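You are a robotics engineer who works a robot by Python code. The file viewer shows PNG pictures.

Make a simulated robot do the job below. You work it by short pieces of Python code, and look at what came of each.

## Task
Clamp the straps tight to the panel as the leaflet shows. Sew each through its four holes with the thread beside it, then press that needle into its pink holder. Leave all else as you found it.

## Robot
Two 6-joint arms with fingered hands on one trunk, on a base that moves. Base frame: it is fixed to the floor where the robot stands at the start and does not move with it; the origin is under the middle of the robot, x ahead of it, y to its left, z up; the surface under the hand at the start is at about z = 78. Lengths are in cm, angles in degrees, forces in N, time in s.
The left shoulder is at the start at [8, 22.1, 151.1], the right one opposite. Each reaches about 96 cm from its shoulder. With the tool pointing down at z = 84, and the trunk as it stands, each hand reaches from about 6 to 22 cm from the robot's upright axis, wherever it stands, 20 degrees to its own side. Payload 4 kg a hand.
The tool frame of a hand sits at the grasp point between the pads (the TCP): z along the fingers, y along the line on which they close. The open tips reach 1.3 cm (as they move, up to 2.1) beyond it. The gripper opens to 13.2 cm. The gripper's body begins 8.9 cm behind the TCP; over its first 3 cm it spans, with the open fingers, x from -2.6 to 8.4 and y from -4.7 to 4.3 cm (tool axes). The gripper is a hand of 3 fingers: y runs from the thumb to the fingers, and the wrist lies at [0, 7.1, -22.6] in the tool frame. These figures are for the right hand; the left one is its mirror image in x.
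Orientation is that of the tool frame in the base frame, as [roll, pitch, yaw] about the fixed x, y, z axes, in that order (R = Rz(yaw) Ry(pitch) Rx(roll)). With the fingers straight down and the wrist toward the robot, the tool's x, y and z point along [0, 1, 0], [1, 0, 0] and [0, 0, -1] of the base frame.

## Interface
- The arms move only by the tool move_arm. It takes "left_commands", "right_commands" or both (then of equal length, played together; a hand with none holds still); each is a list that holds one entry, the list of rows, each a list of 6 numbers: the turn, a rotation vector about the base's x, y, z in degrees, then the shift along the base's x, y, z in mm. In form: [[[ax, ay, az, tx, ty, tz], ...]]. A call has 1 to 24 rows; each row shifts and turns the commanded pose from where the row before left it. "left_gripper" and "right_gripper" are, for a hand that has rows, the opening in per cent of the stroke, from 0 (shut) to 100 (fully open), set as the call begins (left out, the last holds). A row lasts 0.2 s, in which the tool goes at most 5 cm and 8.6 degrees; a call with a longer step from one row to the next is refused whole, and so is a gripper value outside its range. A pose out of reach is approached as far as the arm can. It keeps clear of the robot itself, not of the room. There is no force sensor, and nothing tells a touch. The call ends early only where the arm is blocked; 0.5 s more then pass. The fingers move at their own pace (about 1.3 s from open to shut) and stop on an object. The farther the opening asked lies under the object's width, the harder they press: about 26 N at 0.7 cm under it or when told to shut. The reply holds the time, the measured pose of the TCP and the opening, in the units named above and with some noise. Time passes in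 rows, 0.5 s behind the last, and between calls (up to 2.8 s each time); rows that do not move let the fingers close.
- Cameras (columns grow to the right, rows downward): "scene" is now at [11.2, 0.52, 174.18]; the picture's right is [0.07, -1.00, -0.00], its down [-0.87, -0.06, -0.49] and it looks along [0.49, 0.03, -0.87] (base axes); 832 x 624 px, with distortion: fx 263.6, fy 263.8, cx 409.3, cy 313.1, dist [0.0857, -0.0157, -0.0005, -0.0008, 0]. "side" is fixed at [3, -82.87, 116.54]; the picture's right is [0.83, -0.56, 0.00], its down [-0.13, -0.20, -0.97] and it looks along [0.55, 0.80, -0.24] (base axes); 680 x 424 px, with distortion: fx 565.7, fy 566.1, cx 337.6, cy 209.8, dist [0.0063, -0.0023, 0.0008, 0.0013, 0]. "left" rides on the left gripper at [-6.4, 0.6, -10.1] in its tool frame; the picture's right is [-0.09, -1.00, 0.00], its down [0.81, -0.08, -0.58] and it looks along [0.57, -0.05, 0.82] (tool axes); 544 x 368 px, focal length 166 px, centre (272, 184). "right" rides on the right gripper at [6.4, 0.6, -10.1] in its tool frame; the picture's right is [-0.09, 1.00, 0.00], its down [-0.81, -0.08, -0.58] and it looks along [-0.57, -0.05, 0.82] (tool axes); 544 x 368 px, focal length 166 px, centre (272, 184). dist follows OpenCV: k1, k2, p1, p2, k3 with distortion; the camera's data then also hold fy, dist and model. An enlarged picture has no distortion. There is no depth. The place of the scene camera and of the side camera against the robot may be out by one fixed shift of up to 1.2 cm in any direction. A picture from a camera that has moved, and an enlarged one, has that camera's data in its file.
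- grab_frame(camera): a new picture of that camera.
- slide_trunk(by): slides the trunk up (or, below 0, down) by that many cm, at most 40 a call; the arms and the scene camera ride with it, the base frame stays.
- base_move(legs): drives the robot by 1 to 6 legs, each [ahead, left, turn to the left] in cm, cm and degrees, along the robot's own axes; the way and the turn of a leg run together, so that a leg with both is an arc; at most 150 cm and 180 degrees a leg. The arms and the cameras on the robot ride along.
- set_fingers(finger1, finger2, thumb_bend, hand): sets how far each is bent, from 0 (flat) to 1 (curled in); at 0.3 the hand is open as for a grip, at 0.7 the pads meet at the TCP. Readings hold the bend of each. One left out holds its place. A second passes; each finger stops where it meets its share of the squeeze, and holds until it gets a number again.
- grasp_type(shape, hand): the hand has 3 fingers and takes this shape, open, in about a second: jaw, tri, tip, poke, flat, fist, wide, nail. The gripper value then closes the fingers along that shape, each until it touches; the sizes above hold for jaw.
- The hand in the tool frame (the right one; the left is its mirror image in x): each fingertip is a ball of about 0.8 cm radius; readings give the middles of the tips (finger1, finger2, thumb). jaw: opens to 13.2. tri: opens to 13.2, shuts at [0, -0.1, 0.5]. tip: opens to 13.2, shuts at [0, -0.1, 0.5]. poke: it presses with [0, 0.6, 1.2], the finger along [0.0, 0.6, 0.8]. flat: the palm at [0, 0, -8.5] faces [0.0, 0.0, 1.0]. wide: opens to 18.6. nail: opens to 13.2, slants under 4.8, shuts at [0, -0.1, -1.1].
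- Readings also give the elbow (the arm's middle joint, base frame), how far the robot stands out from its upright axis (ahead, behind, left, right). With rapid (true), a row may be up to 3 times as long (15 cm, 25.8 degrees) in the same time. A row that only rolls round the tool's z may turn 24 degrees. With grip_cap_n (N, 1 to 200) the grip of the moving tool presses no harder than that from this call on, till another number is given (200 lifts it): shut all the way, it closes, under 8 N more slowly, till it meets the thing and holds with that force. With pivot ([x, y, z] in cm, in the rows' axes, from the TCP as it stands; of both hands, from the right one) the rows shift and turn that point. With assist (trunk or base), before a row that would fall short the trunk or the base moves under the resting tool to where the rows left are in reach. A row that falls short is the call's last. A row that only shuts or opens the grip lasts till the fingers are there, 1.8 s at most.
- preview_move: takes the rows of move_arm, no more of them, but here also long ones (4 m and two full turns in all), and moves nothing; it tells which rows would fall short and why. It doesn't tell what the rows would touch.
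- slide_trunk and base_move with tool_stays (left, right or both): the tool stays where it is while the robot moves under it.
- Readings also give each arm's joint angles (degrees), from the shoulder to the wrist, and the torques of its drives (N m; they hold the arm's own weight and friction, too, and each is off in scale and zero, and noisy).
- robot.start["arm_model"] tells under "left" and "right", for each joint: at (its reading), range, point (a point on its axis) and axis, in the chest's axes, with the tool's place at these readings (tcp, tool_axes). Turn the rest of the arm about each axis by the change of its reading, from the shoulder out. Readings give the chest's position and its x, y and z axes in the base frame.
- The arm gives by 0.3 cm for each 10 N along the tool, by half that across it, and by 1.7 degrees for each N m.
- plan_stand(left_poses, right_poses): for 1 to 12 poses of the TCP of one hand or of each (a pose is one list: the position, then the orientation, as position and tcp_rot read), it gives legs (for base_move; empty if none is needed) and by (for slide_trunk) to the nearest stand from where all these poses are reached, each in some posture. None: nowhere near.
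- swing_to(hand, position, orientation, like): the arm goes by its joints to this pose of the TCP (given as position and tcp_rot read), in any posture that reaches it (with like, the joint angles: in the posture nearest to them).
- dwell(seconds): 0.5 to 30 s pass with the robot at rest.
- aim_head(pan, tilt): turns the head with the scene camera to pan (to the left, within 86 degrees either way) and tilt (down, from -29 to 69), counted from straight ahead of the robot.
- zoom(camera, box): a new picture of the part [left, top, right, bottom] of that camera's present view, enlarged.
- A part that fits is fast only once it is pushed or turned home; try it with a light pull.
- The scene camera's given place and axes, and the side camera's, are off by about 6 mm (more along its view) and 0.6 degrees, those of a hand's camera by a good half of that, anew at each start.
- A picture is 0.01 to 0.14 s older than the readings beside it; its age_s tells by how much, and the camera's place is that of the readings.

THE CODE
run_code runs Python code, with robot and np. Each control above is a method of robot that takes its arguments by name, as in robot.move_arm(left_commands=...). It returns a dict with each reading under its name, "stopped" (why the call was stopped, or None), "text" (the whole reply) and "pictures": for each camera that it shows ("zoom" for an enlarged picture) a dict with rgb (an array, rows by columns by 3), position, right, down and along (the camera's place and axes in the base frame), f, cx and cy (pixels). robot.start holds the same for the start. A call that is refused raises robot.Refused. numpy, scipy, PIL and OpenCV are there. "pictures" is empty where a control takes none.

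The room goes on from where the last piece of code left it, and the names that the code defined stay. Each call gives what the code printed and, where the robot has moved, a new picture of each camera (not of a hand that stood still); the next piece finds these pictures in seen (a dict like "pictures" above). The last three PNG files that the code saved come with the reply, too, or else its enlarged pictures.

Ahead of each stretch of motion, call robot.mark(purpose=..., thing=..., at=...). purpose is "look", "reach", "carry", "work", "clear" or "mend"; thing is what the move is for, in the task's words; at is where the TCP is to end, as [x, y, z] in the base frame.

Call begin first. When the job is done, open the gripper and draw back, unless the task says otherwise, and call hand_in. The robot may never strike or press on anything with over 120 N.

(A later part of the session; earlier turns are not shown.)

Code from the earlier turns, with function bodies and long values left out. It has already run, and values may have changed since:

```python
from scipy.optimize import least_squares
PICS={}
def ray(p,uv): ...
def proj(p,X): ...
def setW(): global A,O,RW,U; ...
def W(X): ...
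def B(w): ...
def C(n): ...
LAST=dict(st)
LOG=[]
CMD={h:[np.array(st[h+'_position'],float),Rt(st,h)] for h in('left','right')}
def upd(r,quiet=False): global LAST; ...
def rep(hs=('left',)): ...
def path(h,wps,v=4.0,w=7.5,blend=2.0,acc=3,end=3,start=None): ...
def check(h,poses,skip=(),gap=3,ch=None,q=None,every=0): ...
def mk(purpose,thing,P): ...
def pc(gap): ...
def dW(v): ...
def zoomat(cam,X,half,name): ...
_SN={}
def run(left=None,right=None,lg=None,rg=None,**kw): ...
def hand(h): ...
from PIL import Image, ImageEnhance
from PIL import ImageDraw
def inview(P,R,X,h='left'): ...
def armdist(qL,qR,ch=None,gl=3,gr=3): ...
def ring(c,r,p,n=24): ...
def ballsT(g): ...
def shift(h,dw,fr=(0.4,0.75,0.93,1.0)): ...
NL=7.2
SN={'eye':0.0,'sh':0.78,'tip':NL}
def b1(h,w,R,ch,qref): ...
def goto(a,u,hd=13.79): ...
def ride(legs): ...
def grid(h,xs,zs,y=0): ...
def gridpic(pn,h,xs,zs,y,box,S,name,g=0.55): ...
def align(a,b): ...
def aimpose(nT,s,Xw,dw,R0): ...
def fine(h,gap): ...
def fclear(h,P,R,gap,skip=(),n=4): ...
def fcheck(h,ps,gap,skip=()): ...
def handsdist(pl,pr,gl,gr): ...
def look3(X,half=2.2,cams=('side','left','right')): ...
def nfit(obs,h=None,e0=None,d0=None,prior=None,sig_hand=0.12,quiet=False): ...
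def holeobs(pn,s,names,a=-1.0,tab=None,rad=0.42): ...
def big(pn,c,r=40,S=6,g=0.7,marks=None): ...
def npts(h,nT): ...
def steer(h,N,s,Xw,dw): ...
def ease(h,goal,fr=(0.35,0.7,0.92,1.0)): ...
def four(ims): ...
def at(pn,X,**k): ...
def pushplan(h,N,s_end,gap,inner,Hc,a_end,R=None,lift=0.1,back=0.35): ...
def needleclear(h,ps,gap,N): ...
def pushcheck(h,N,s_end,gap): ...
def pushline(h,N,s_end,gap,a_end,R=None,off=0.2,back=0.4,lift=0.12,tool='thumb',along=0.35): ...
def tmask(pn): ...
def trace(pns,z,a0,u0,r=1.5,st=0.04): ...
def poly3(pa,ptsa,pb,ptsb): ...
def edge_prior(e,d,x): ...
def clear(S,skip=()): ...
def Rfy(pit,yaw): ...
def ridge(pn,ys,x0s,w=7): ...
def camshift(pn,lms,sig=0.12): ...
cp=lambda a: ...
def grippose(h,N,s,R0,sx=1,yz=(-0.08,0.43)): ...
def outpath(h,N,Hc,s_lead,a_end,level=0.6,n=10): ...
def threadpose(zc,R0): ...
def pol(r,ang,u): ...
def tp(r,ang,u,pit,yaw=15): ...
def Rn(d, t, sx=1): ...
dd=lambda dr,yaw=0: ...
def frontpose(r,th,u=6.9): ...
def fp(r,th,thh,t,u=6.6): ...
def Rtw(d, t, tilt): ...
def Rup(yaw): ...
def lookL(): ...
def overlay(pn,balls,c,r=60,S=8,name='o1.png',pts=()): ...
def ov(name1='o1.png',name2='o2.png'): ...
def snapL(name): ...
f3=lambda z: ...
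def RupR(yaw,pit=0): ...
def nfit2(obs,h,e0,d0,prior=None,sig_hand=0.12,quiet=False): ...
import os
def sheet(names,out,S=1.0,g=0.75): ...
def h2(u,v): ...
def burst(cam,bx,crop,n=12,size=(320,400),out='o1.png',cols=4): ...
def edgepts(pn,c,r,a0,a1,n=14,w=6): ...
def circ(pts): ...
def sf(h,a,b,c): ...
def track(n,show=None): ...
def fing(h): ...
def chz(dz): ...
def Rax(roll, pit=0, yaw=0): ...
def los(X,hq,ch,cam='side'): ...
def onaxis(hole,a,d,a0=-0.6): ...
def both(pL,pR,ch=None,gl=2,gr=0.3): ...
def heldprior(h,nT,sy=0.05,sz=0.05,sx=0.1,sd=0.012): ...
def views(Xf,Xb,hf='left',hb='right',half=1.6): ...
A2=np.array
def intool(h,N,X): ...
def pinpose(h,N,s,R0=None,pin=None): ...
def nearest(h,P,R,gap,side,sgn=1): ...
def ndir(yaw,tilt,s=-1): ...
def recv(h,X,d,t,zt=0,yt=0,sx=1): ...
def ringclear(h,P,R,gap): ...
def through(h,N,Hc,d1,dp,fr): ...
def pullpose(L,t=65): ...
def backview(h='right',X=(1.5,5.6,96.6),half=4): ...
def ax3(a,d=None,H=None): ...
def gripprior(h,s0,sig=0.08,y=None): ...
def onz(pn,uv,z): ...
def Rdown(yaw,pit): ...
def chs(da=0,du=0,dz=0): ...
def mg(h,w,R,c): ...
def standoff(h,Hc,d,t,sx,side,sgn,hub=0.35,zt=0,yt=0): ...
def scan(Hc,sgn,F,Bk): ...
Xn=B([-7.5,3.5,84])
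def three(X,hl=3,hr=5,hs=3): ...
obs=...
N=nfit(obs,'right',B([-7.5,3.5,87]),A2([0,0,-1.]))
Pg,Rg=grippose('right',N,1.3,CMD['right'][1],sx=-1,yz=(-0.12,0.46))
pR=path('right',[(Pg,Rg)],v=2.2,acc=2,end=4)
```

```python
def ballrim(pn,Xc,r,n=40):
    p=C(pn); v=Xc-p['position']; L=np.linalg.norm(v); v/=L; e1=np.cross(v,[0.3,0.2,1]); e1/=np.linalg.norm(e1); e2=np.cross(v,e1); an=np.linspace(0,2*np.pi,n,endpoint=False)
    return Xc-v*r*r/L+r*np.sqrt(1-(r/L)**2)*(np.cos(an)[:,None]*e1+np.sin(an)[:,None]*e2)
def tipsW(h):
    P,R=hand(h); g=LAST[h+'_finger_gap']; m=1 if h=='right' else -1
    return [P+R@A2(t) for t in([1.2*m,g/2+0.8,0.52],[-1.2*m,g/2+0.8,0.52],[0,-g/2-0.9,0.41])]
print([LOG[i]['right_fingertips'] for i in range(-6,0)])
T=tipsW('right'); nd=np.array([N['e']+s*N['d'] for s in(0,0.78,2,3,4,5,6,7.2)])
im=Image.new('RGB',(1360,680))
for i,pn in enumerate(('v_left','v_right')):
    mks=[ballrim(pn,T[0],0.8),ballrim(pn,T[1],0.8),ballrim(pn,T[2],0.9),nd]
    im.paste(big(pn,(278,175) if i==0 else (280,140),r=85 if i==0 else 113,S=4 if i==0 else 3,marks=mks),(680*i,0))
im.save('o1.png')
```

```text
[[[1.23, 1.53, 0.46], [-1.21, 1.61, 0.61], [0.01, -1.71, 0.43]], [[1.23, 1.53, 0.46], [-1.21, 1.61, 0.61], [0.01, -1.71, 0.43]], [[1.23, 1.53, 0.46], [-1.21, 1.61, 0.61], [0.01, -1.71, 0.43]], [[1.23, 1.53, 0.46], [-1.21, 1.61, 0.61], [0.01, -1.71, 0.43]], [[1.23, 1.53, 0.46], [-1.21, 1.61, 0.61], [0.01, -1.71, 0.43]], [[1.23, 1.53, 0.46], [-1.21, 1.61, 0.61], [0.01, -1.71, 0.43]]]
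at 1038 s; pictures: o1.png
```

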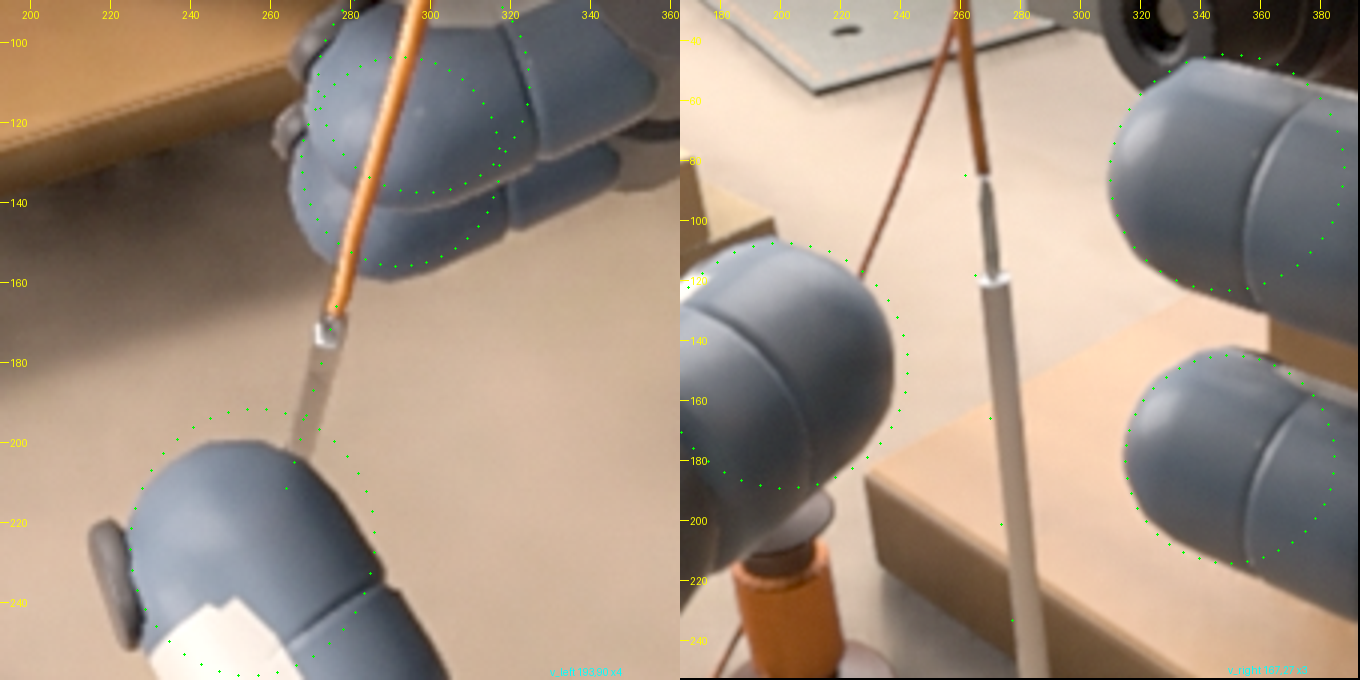

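```python
def nfit3(obs,h,e0,d0,prior=None,sig_hand=0.12,quiet=False):
    """obs: (pic,what,uv[,sigma]); what: eye/sh/tip/on, a W point, or ('rim',hand,tipvec,r)"""
    d0=d0/np.linalg.norm(d0); e1=np.cross(d0,[0.1,0.2,1] if abs(d0[2])<0.9 else [1,0,0]); e1/=np.linalg.norm(e1); e2=np.cross(d0,e1)
    def model(x):
        d=d0+x[3]*e1+x[4]*e2; return e0+x[:3],d/np.linalg.norm(d)
    cams={o[0]:C(o[0]) for o in obs}; sg=np.r_[[sig_hand]*6,[0.05]*3,[0.2]*3]; nres=[0]; HP={k:hand(k) for k in('left','right')}
    def f(x):
        e,d=model(x); r=[]; offs={'left':x[5:8],'right':x[8:11],'side':x[11:14],'scene':x[14:17]}
        for o in obs:
            pn,what,uv=o[:3]; s=o[3] if len(o)>3 else 1.0; p=cams[pn]; off=offs[p['cam']]
            if isinstance(what,tuple) and isinstance(what[0],str):
                P,R=HP[what[1]]; Xc=P+offs[what[1]]+R@A2(what[2])-off; o_,v=ray(p,uv); w=Xc-o_; L=np.linalg.norm(w)
                r.append((np.linalg.norm(w-(w@v)*v)-what[3])*p['f']/L/s)
            elif not isinstance(what,str): r+=list((proj(p,B(what)-off)-uv)/s)
            elif what=='on':
                a,b=proj(p,e+2*d-off),proj(p,e+5*d-off); t=(b-a)/np.linalg.norm(b-a); r.append((t[0]*(uv[1]-a[1])-t[1]*(uv[0]-a[0]))/s)
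            else: r+=list((proj(p,e+SN[what]*d-off)-uv)/s)
        if prior: r+=list(prior(e,d,x))
        nres[0]=len(r)
        return np.array(r+list(x[5:17]/sg)+list(x[:3]/3)+list(x[3:5]/1.0))
    r=least_squares(f,np.zeros(17)); e,d=model(r.x); cov=np.linalg.inv(r.jac.T@r.jac)
    if not quiet: print('eye',W(e),'tip',W(e+NL*d),'dir',(RW.T@d).round(3).tolist(),'\n  offs L',RW.T@r.x[5:8],'R',RW.T@r.x[8:11],'side',RW.T@r.x[11:14],'scene',RW.T@r.x[14:17],'\n  res',r.fun[:nres[0]].round(1))
    out={'e':e,'d':d,'off':{'left':r.x[5:8],'right':r.x[8:11]},'T':{}}
    for h_ in ([h] if isinstance(h,str) else h or []):
        P,R=HP[h_]; k=5 if h_=='left' else 8; P=P+out['off'][h_]; eT=R.T@(e-P); dT=R.T@d; s0=-eT[0]/dT[0]; out['T'][h_]={'eT':eT,'dT':dT}; out['eT'],out['dT']=eT,dT
        J=np.zeros((3,17)); J[:,:3]=R.T; J[:,k:k+3]=-R.T; J[:,3]=s0*R.T@e1; J[:,4]=s0*R.T@e2
        if not quiet: print('  ',h_,'tool: s at thumb %.2f (from tip %.2f)'%(s0,NL-s0),'y,z there',(eT+s0*dT)[1:].round(2),'dir',dT.round(3).tolist(),'sd',np.sqrt(np.diag(J@cov@J.T)).round(2))
    return out
g=1.56; f1=('rim','right',(1.2,g/2+0.8,0.52),0.8); f2=('rim','right',(-1.2,g/2+0.8,0.52),0.8)
obs=[('v_right','eye',(268,86),2),('v_right','sh',(271,119.5),2),('v_right','tip',(292.5,322),2.5),('v_left','eye',(275.5,168),1.5),('v_left','sh',(274,173),1.5),('v_left','on',(268,198),1)]
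obs+=[('v_left',f2,p,1) for p in((264.5,135),(270,149.5),(290,159.5))]+[('v_left',f1,p,1) for p in((269,115),(278,135.5),(295,142))]
vert=lambda e,d,x:[d[0]/0.01,d[1]/0.01]
N=nfit3(obs,'right',N['e'],A2([0,0,-1.]),vert)
N_=nfit3(obs,'right',N['e'],A2([0,0,-1.]))
```

```text
eye [-8.13  3.33 88.14] tip [-8.12  3.31 80.94] dir [0.002, -0.004, -1.0] 
  offs L [ 0.04 -0.06  0.01] R [-0.04  0.06 -0.01] side [0. 0. 0.] scene [0. 0. 0.] 
  res [-0.4  0.1 -0.1  0.1 -0.3  0.2  0.2 -0.6  0.2 -0.1 -0.2  0.4 -0.3 -0.5 -0.2  0.1  0.1  0.3 -0.3]
   right tool: s at thumb 1.35 (from tip 5.85) y,z there [-0.1   0.43] dir [-1.0, 0.002, 0.0] sd [0.04 0.02 0.03]
eye [-8.13  3.34 88.14] tip [-8.1   3.29 80.94] dir [0.004, -0.007, -1.0] 
  offs L [ 0.04 -0.06  0.01] R [-0.04  0.06 -0.01] side [0. 0. 0.] scene [0. 0. 0.] 
  res [-0.5  0.1 -0.2  0.   0.   0.2  0.1 -0.5  0.2 -0.1 -0.1  0.4 -0.2 -0.5 -0.2  0.1  0.1]
   right tool: s at thumb 1.35 (from tip 5.85) y,z there [-0.09  0.44] dir [-1.0, 0.006, -0.001] sd [0.04 0.02 0.03]
at 1038 s; pictures: none, as the robot has not moved
```

```python
P,R=CMD['right']; run(right=[(P+R@[0.07,0,-0.03],R)]); rep(('right',))
upd(robot.move_arm(right_commands=[[[0]*6]*4],right_gripper=0,grip_cap_n=5)); fing('right')
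upd(robot.dwell(seconds=0.5)); fing('right')
three(N['e']+[0,0,-2.5],2,4.2,3)
```

```text
right t 1038.7 W [-8.23  3.01 86.87] meas-cmd [ 0.08  0.13 -0.09] [-0.2  0.1 -0.2] gap 1.56 q [ -5.   9.  46.  93. -86. -35.]
right t 1040.1 [[1.2, 0.45, 0.54], [-1.22, 0.36, 0.54], [0.03, -0.58, 0.27]] D 0.98
right t 1040.7 [[1.2, 0.45, 0.54], [-1.15, 0.28, 0.45], [0.03, -0.58, 0.27]] D 0.94
at 1042 s; pictures: scene, right, side, o1.png
```

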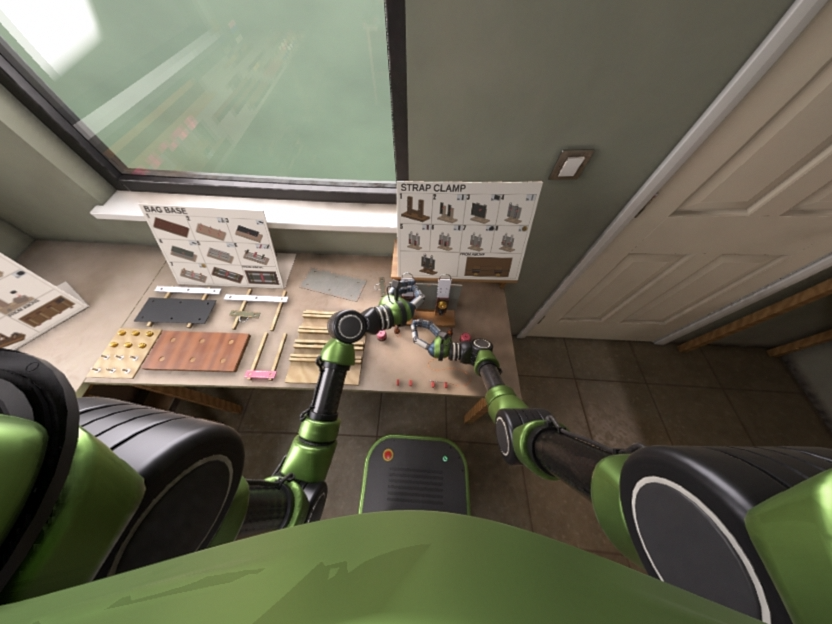

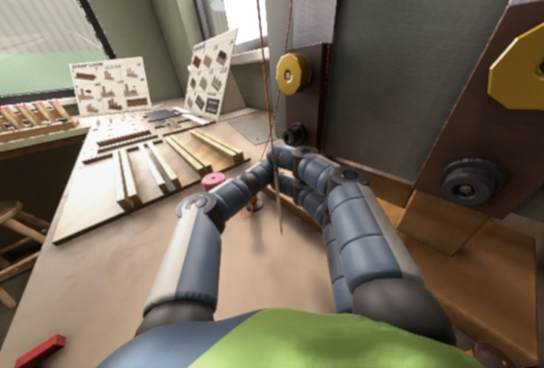

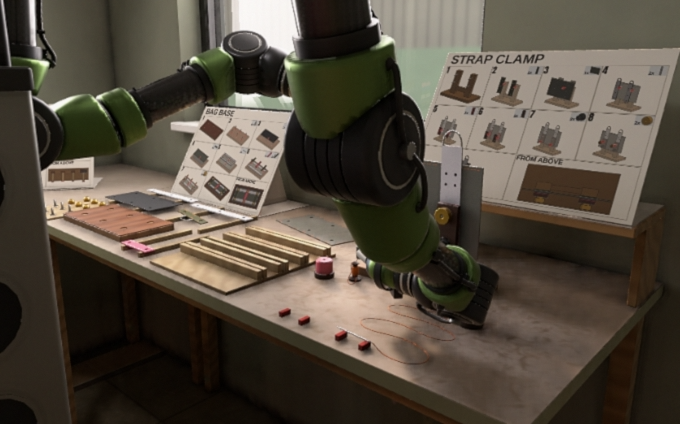

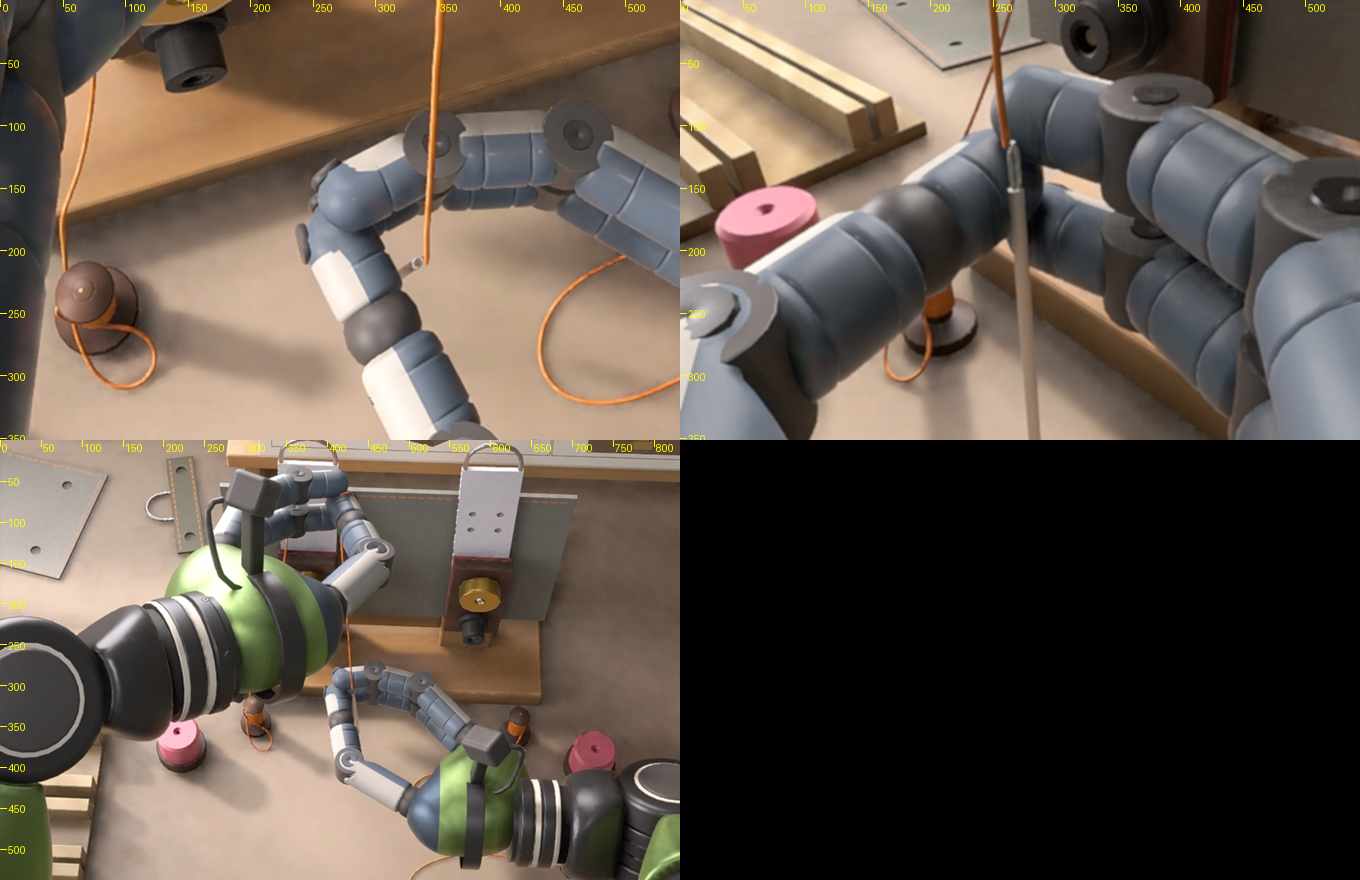

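```python
P,R=CMD['right']; goal=(P+R@[-0.85,0,-0.05],R)
mk('mend','left needle',goal[0])
run(right=ease('right',goal),rg=pc(1.5)); rep(('right',))
upd(robot.dwell(seconds=3.5)); fing('right')
three(N['e']+[0,0,-2.5],2,4.2,3)
```

```text
right t 1042.8 W [-8.29  2.98 86.18] meas-cmd [0.06 0.14 0.07] [-0.1 -0.  -0.2] gap 1.33 q [ -5.  11.  43.  93. -86. -37.]
right t 1046.3 [[1.21, 1.57, 0.68], [-1.26, 1.57, 0.56], [0.02, -1.56, 0.46]] D 3.13
at 1046 s; pictures: scene, right, side, o1.png
```

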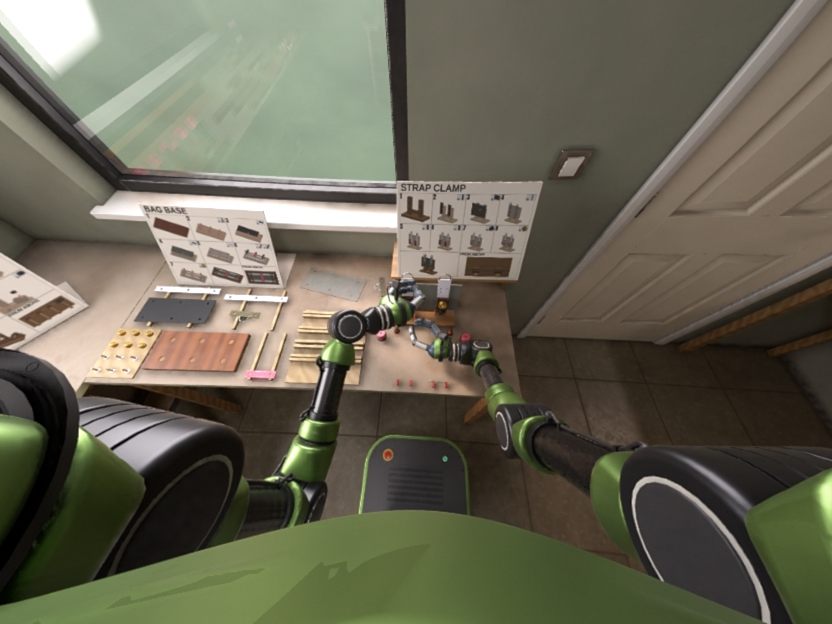

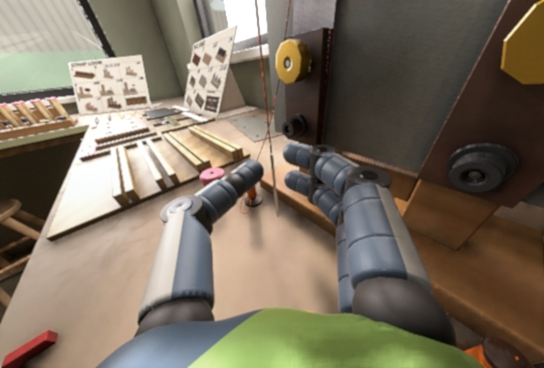

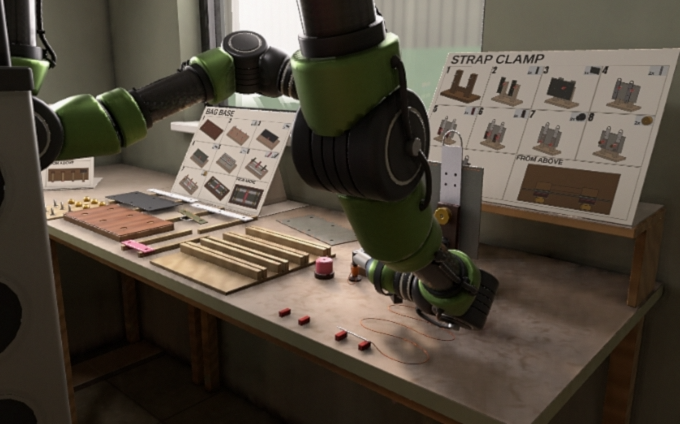

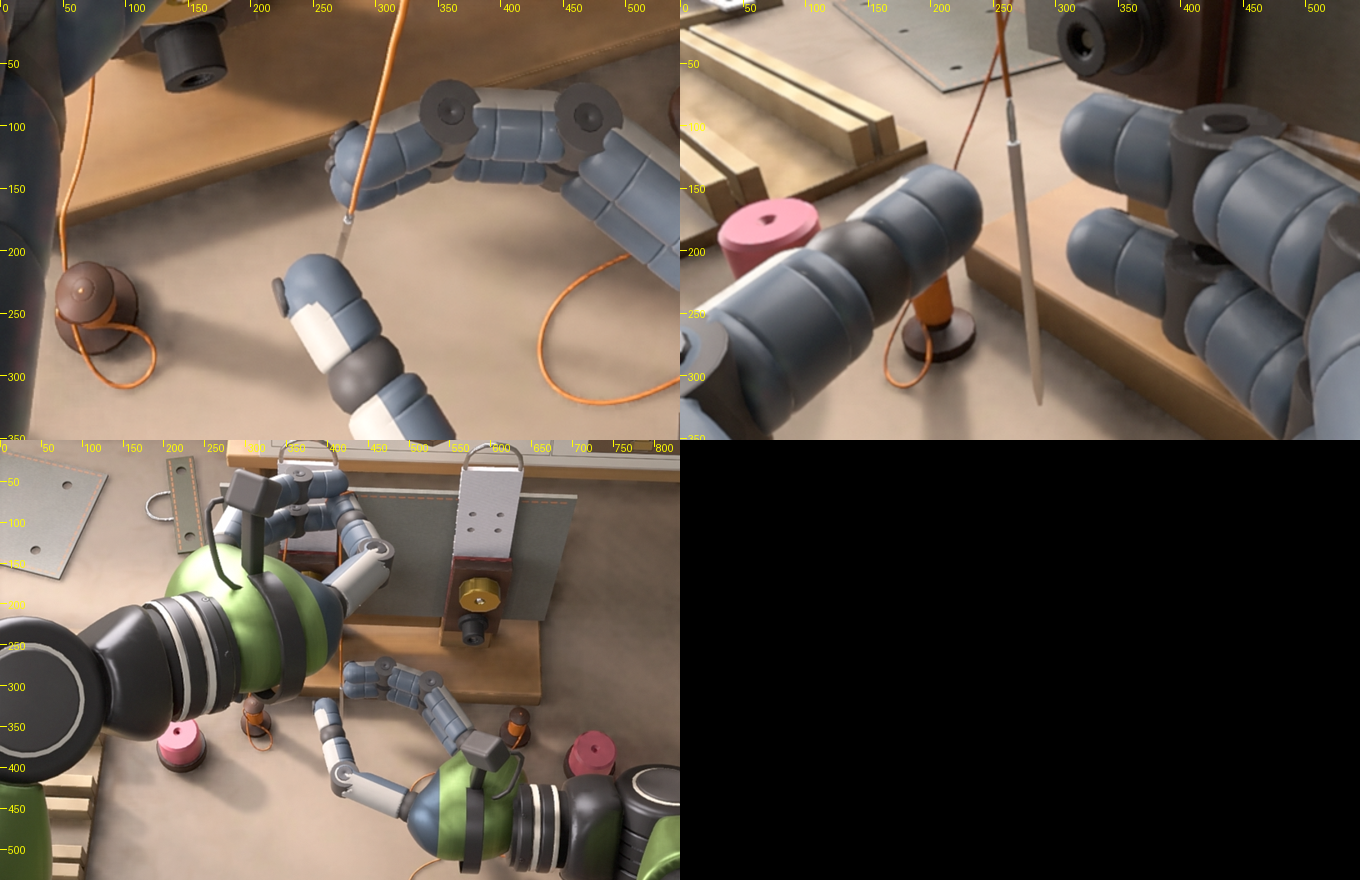

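```python
def watch(n=10):
    bx=PICS['v_left']['box']; out=[]
    for i in range(n):
        a=robot.zoom(camera='left',box=[float(b) for b in bx])['pictures']['zoom']['rgb'].astype(float)
        o=np.clip(a[...,0]-a[...,2]-90,0,None)[120:200,250:320]; rows=np.where(o.sum(1)>25)[0]; r0=rows.max(); w=o[max(r0-10,0):r0-2].sum(0)
        out.append((250+(w*np.arange(70)).sum()/max(w.sum(),1),120+r0))
    tr=np.array(out); print(tr[:,0].round(1).tolist(),tr[:,1].astype(int).tolist())
watch(12)
three(N['e']+[0,0,-2.5],2,4.2,3)
im=Image.new('RGB',(1360,680))
for i,pn in enumerate(('v_left','v_right')): im.paste(big(pn,(278,175) if i==0 else (280,140),r=85 if i==0 else 113,S=4 if i==0 else 3),(680*i,0))
im.save('o1.png')
```

```text
[282.0, 281.7, 282.0, 282.0, 282.0, 281.7, 282.0, 282.0, 282.0, 282.0, 282.0, 282.0] [169, 170, 169, 169, 169, 170, 169, 169, 169, 169, 169, 169]
at 1046 s; pictures: o1.png
```

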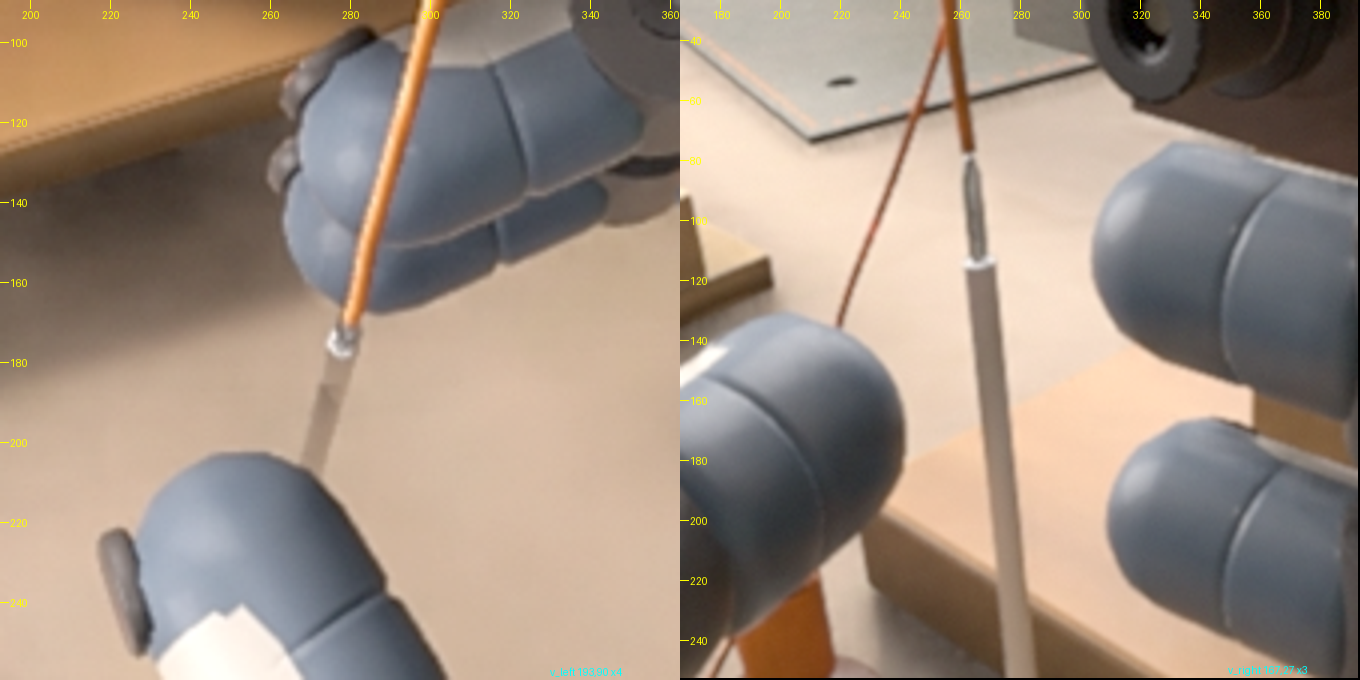

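```python
for s in(0.5,0.7,2.0,0.5):
    upd(robot.dwell(seconds=s)); print(LAST['t'],end=' '); watch(1)
```

```text
1046.8 [280.4] [169]
1047.5 [279.7] [169]
1049.5 [278.8] [169]
1050.0 [279.0] [169]
at 1050 s; pictures: scene, side, 2469_zoom.png, 2471_zoom.png, 2473_zoom.png
```

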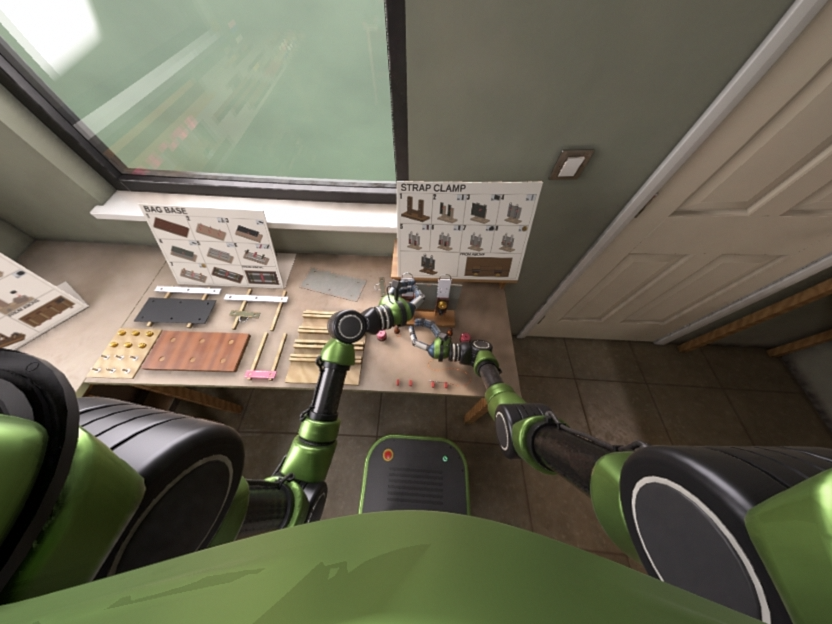

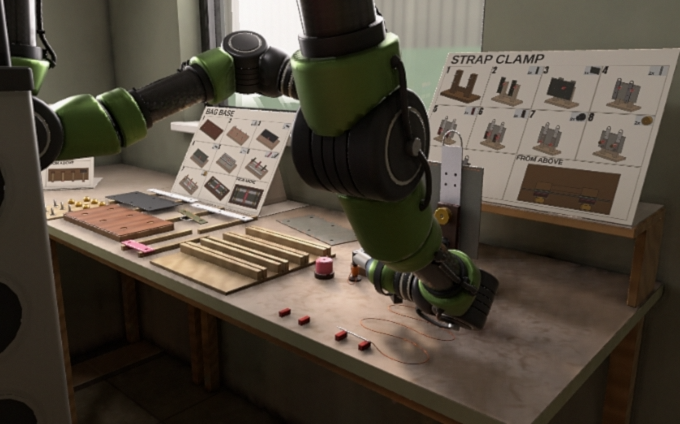

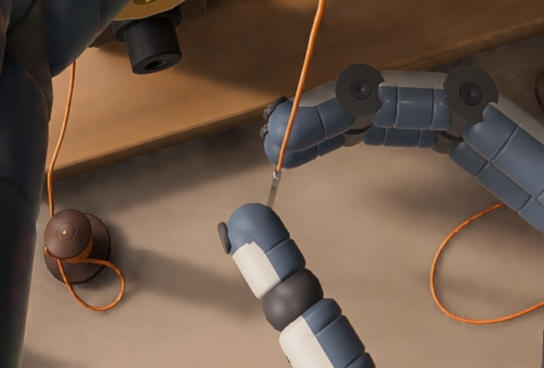

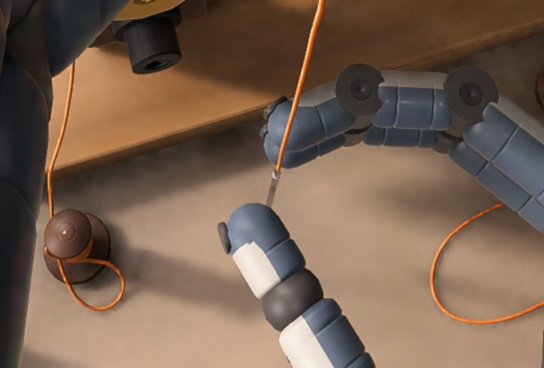

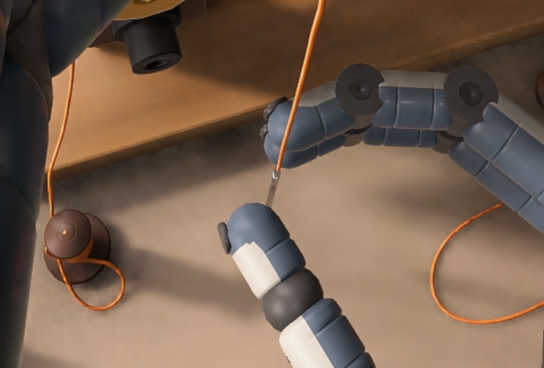

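```python
three(N['e']+[0,0,-2.5],2,4.2,3)
im=Image.new('RGB',(1360,680))
for i,pn in enumerate(('v_left','v_right')): im.paste(big(pn,(278,175) if i==0 else (280,140),r=85 if i==0 else 113,S=4 if i==0 else 3),(680*i,0))
im.save('o2.png'); os.remove('o1.png')
big('v_right',(285,315),r=30,S=8).save('o3.png'); print(LAST['right_finger_gap'],LAST['right_fingertips'])
```

```text
1.34 [[1.21, 1.57, 0.68], [-1.26, 1.57, 0.56], [0.02, -1.56, 0.46]]
at 1050 s; pictures: o2.png, o3.png
```

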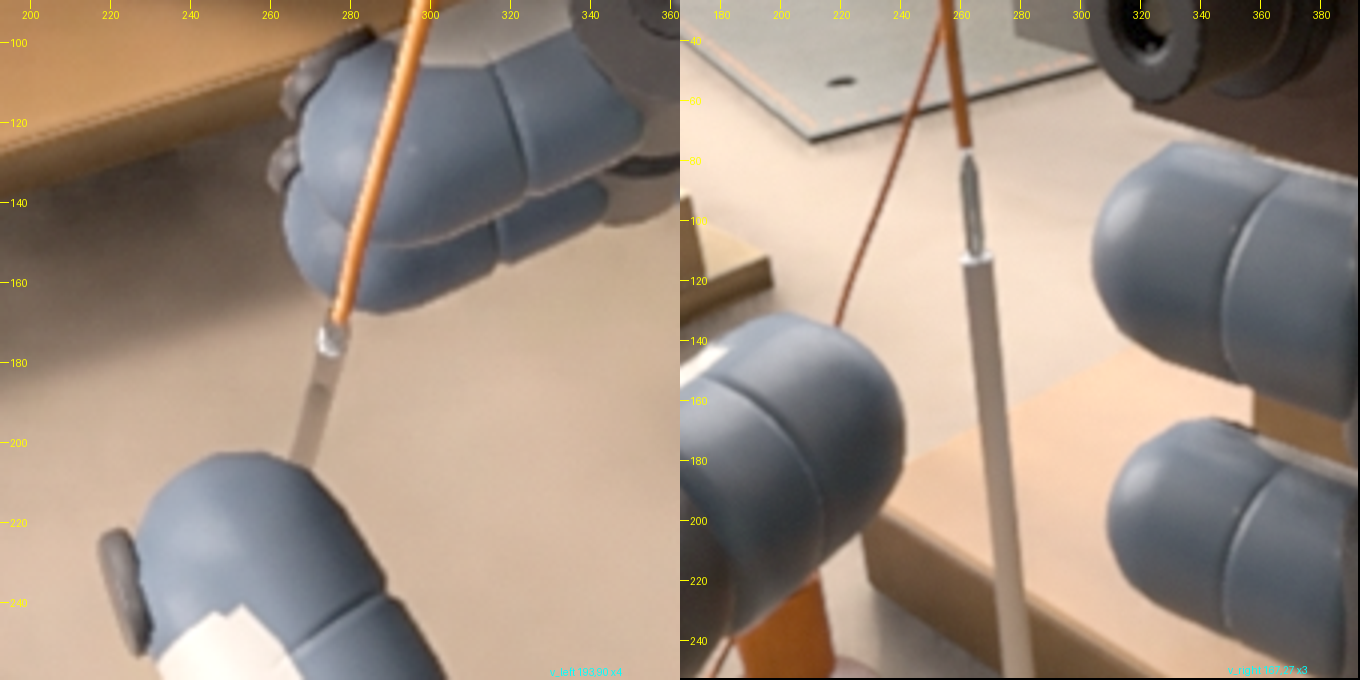

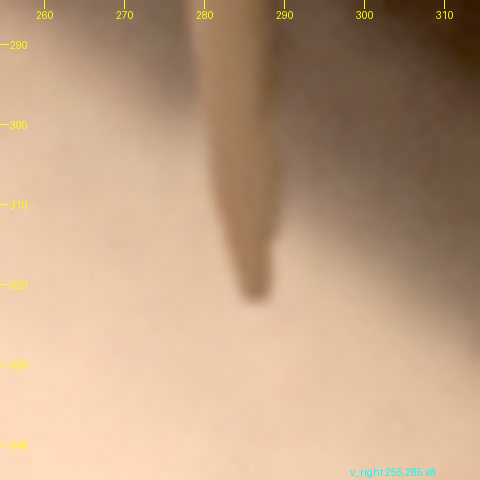

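```python
f1=('rim','right',(1.2,1.52,0.6),0.8); f2=('rim','right',(-1.2,1.52,0.55),0.8)
obs=[('v_right','eye',(262,76.5),2),('v_right','sh',(265,112.5),2),('v_right','tip',(286.5,322),2),('v_left','eye',(276,169.5),1.5),('v_left','sh',(275,175),1.5),('v_left','on',(269,200),1)]
obs+=[('v_left',f2,p,1) for p in((263,143),(269,158),(288,167.5))]+[('v_left',f1,p,1) for p in((267,125),(276,143),(292,150.5))]
N=nfit3(obs,'right',N['e'],A2([0,0,-1.]),vert)
upd(robot.move_arm(right_commands=[[[0]*6]*4],right_gripper=0,grip_cap_n=5)); fing('right')
three(N['e']+[0,0,-2.5],2,4.2,3)
```

```text
eye [-8.16  3.38 88.21] tip [-8.16  3.34 81.01] dir [-0.001, -0.005, -1.0] 
  offs L [0.06 0.   0.01] R [-0.06 -0.   -0.01] side [0. 0. 0.] scene [0. 0. 0.] 
  res [-0.5  0.5 -0.2 -0.1 -0.2 -0.1  0.5 -0.5  0.2 -0.3 -0.3  0.9 -0.1 -0.5 -0.6 -0.7  0.5 -0.  -0.5]
   right tool: s at thumb 2.11 (from tip 5.09) y,z there [-0.12  0.46] dir [-1.0, 0.001, -0.004] sd [0.03 0.02 0.03]
right t 1052.8 [[1.17, 0.31, 0.43], [-1.3, 0.45, 0.5], [0.01, -0.52, 0.26]] D 0.90
at 1054 s; pictures: scene, right, side, o1.png
```

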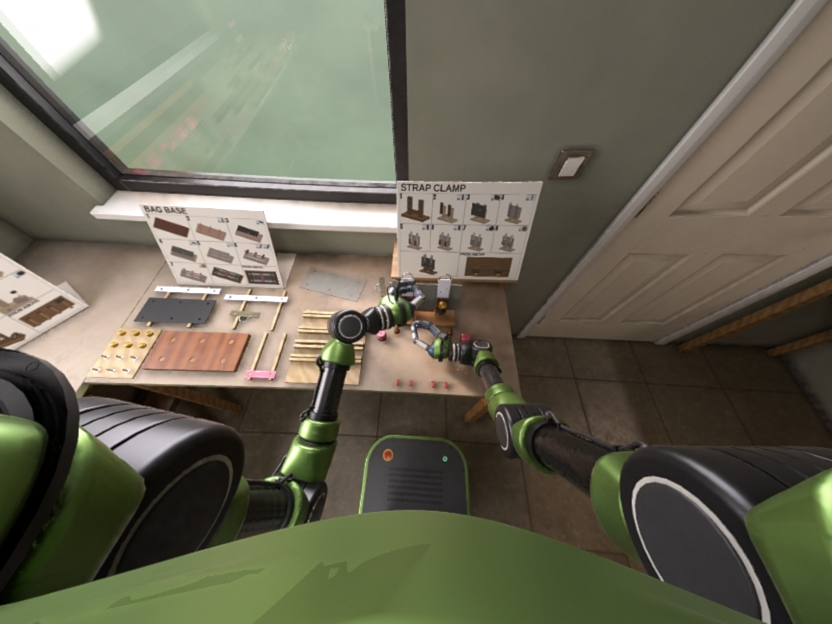

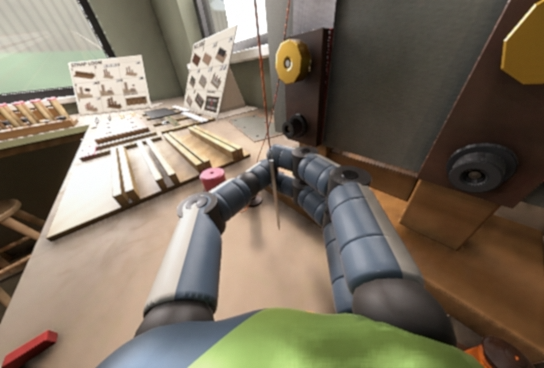

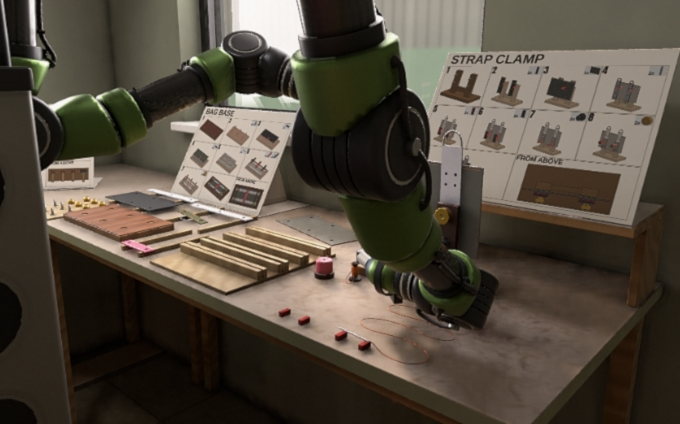

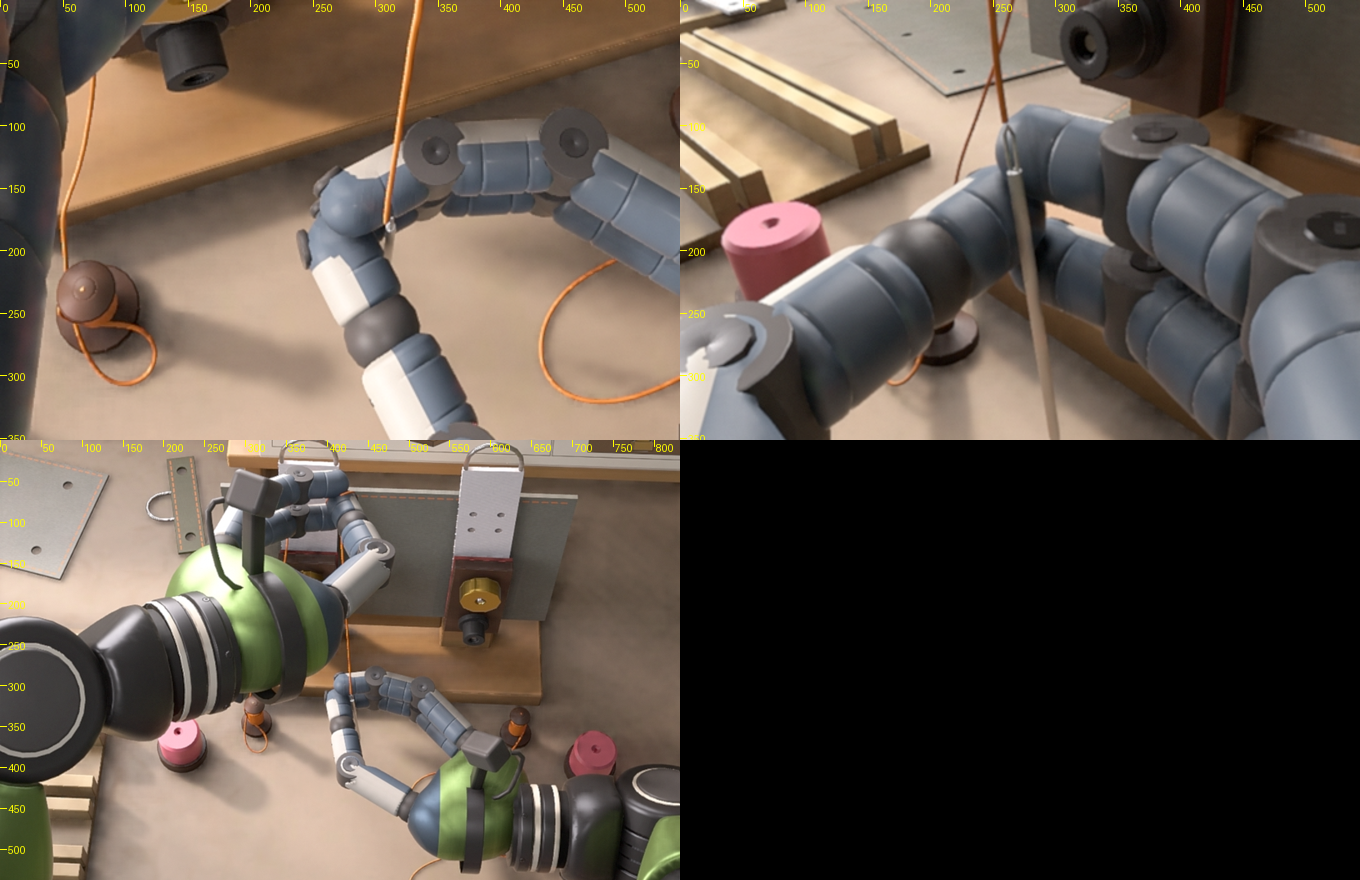

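```python
print([(n,p['key']) for n,p in PICS.items() if p.get('key') and 240<=p['key'][1]<=300])
print(sorted([k for k in _SN if 255<=k[1]<=290],key=lambda k:k[1]))
for i in range(255,290):
    r=LOG[i]; print(i,r['t'],r['right_shape'][:3],W(r['right_position']),'cmd',W(r['cmd']['right'][0]),r['right_finger_gap'],r['right_fingertips'])
```

```text
[('s1', ('left', 241)), ('s2', ('left', 243)), ('v_l3', ('left', 244)), ('old_r', ('right', 294)), ('keepS', ('side', 295))]
[('right', 255), ('left', 255), ('left', 263), ('right', 263), ('right', 268), ('left', 268), ('right', 274), ('left', 274), ('right', 275), ('left', 275), ('right', 284), ('left', 284), ('right', 288), ('left', 288), ('right', 289), ('left', 289), ('right', 290), ('left', 290), ('side', 290)]
255 792.5 jaw [ 3.54 21.12 97.75] cmd [ 3.47 21.04 97.9 ] 1.86 [[1.22, 1.73, 0.51], [-1.24, 1.66, 0.51], [0.01, -1.74, 0.4]]
256 793.0 jaw [ 3.54 21.12 97.76] cmd [ 3.47 21.04 97.9 ] 1.86 [[1.22, 1.73, 0.51], [-1.24, 1.66, 0.51], [0.01, -1.74, 0.4]]
257 793.5 jaw [ 3.54 21.12 97.76] cmd [ 3.47 21.04 97.9 ] 1.86 [[1.22, 1.73, 0.51], [-1.24, 1.66, 0.51], [0.01, -1.74, 0.4]]
258 794.0 jaw [ 3.54 21.12 97.76] cmd [ 3.47 21.04 97.9 ] 1.86 [[1.22, 1.73, 0.51], [-1.24, 1.66, 0.51], [0.01, -1.74, 0.4]]
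259 794.9 jaw [ 3.47 20.81 97.76] cmd [ 3.48 20.61 97.92] 1.86 [[1.22, 1.73, 0.51], [-1.24, 1.66, 0.51], [0.01, -1.74, 0.4]]
260 796.3 jaw [ 3.46 20.82 97.75] cmd [ 3.48 20.61 97.92] 0.01 [[1.24, 0.54, 0.36], [-1.16, 0.39, 0.49], [-0.11, -0.55, 0.31]]
261 800.6 jaw [ 3.46 20.82 97.75] cmd [ 3.48 20.61 97.92] 1.17 [[1.26, 1.4, 0.5], [-1.27, 1.42, 0.5], [0.03, -1.47, 0.38]]
262 803.7 jaw [ 3.46 20.82 97.75] cmd [ 3.48 20.61 97.92] 1.17 [[1.26, 1.4, 0.5], [-1.27, 1.42, 0.5], [0.03, -1.47, 0.38]]
263 804.1 jaw [ 3.46 20.82 97.75] cmd [ 3.56 20.61 97.92] 1.17 [[1.26, 1.4, 0.5], [-1.27, 1.42, 0.5], [0.03, -1.47, 0.38]]
264 805.3 jaw [ 3.46 20.82 97.75] cmd [ 3.56 20.61 97.92] 0.0 [[1.25, 0.48, 0.5], [-1.21, 0.62, 0.49], [0.01, -0.38, 0.34]]
265 806.4 jaw [ 3.46 20.82 97.75] cmd [ 3.56 20.61 97.92] 0.0 [[1.25, 0.48, 0.5], [-1.21, 0.62, 0.49], [0.01, -0.38, 0.34]]
266 811.7 jaw [ 3.59 20.72 96.96] cmd [ 3.53 20.62 97.07] 1.07 [[1.21, 1.38, 0.45], [-1.2, 1.39, 0.55], [-0.1, -1.43, 0.37]]
267 814.8 jaw [ 3.6  20.73 96.96] cmd [ 3.53 20.62 97.07] 1.07 [[1.21, 1.38, 0.45], [-1.2, 1.39, 0.55], [-0.1, -1.43, 0.37]]
268 816.1 fin [ 3.6  20.73 96.96] cmd [ 3.53 20.62 97.07] 0.98 [[1.21, 1.16, 0.51], [-1.19, 1.0, 0.61], [0.01, -1.13, 0.38]]
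269 817.5 fin [ 3.6  20.73 96.96] cmd [ 3.53 20.62 97.07] 0.58 [[1.19, 0.84, 0.51], [-1.14, 0.85, 0.61], [-0.02, -0.88, 0.4]]
270 821.6 jaw [ 3.6  20.73 96.96] cmd [ 3.51 20.61 97.07] 1.41 [[1.18, 1.57, 0.5], [-1.15, 1.49, 0.61], [0.07, -1.67, 0.4]]
271 825.2 jaw [ 3.6  20.73 96.96] cmd [ 3.51 20.61 97.07] 1.41 [[1.13, 1.64, 0.52], [-1.15, 1.49, 0.61], [0.07, -1.67, 0.4]]
272 826.2 jaw [ 3.6  20.73 96.96] cmd [ 3.51 20.61 97.07] 0.01 [[1.18, 0.48, 0.43], [-1.18, 0.38, 0.49], [-0.05, -0.5, 0.33]]
273 827.3 jaw [ 3.6  20.73 96.96] cmd [ 3.51 20.61 97.07] 0.01 [[1.18, 0.48, 0.43], [-1.29, 0.28, 0.42], [-0.05, -0.5, 0.33]]
274 847.7 jaw [ 3.6  20.73 96.96] cmd [ 3.51 20.61 97.07] 1.5 [[1.21, 1.64, 0.45], [-1.16, 1.57, 0.47], [-0.04, -1.7, 0.42]]
275 850.5 fin [ 3.6  20.73 96.96] cmd [ 3.51 20.61 97.07] 1.02 [[1.19, 1.35, 0.41], [-1.21, 1.3, 0.5], [0.01, -0.84, 0.41]]
276 872.6 fin [ 3.6  20.73 96.96] cmd [ 3.51 20.61 97.07] 0.63 [[1.21, 0.88, 0.52], [-1.19, 0.89, 0.47], [0.01, -0.84, 0.41]]
277 883.0 fin [ 3.6  20.73 96.96] cmd [ 3.51 20.61 97.07] 1.1 [[1.35, 1.46, 0.53], [-1.19, 1.4, 0.55], [0.01, -0.84, 0.41]]
278 893.3 fin [ 3.6  20.73 96.96] cmd [ 3.51 20.61 97.07] 0.44 [[1.18, 0.68, 0.53], [-1.28, 0.7, 0.52], [0.01, -0.84, 0.41]]
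279 903.0 fin [ 3.6  20.73 96.96] cmd [ 3.51 20.61 97.07] 0.98 [[1.14, 0.61, 0.34], [-1.19, 0.56, 0.33], [-0.04, -1.65, 0.42]]
280 913.5 jaw [ 3.6  20.73 96.96] cmd [ 3.59 20.67 97.07] 1.23 [[1.16, 1.28, 0.5], [-1.25, 1.26, 0.52], [-0.03, -1.72, 0.41]]
281 916.3 jaw [ 3.6  20.73 96.96] cmd [ 3.59 20.67 97.07] 1.25 [[1.17, 1.37, 0.66], [-1.2, 1.43, 0.57], [0.05, -1.55, 0.38]]
282 917.6 jaw [ 3.6  20.73 96.96] cmd [ 3.59 20.67 97.07] 0.03 [[1.25, 0.52, 0.55], [-1.16, 0.61, 0.45], [0.01, -0.89, 0.41]]
283 919.7 jaw [ 3.6  20.73 96.96] cmd [ 3.59 20.67 97.07] 0.03 [[1.25, 0.52, 0.55], [-1.16, 0.61, 0.45], [0.01, -0.89, 0.41]]
284 921.4 jaw [ 3.62 20.73 96.93] cmd [ 3.59 20.67 97.07] 0.03 [[1.25, 0.52, 0.55], [-1.16, 0.61, 0.45], [0.01, -0.89, 0.41]]
285 924.5 jaw [ 3.65 20.73 96.93] cmd [ 3.59 20.67 97.07] 0.03 [[1.25, 0.52, 0.55], [-1.16, 0.61, 0.45], [0.01, -0.89, 0.41]]
286 927.1 jaw [  3.53  20.74 104.98] cmd [  3.59  20.67 105.07] 0.03 [[1.25, 0.52, 0.55], [-1.16, 0.61, 0.45], [0.01, -0.89, 0.41]]
287 932.0 jaw [ 5.28  4.85 97.37] cmd [ 5.29  4.79 97.51] 0.03 [[1.25, 0.52, 0.55], [-1.16, 0.61, 0.45], [0.01, -0.89, 0.41]]
288 933.2 jaw [ 4.74  4.8  97.55] cmd [ 4.64  4.79 97.74] 0.03 [[1.25, 0.52, 0.55], [-1.16, 0.61, 0.45], [0.01, -0.89, 0.41]]
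289 935.4 jaw [ 3.68  5.   97.75] cmd [ 3.54  4.76 97.82] 0.03 [[1.25, 0.52, 0.55], [-1.16, 0.61, 0.45], [0.01, -0.89, 0.41]]
at 1054 s; pictures: none, as the robot has not moved
```

```python
import linecache
print(fing.__code__.co_filename, watch.__code__.co_filename)
ks=[k for k in linecache.cache if k.startswith(fing.__code__.co_filename[:4])]
print(len(ks),ks[:3],ks[-3:])
```

```text
code395 code481
487 ['code0', 'code1', 'code2'] ['code484', 'code485', 'code486']
at 1054 s; pictures: none, as the robot has not moved
```

```python
P,R=CMD['right']; goal=(P+R@[0,0,-0.15],R)
run(right=[goal],rg=pc(1.5)); upd(robot.dwell(seconds=7)); rep(('right',)); fing('right')
def hanglook():
    three(N['e']+[0,0,-2.5],2,4.2,3); os.remove('o1.png')
    im=Image.new('RGB',(1360,680))
    for i,pn in enumerate(('v_left','v_right')): im.paste(big(pn,(278,175) if i==0 else (280,140),r=85 if i==0 else 113,S=4 if i==0 else 3),(680*i,0))
    im.save('o2.png')
hanglook()
```

```text
right t 1064.7 W [-8.29  2.81 86.01] meas-cmd [ 0.15  0.08 -0.1 ] [-0.2  0.1 -0.2] gap 1.43 q [ -4.  10.  43.  93. -86. -37.]
right t 1064.7 [[1.16, 1.58, 0.49], [-1.24, 1.5, 0.47], [0.0, -1.7, 0.39]] D 3.24
at 1065 s; pictures: scene, right, side, o2.png
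```

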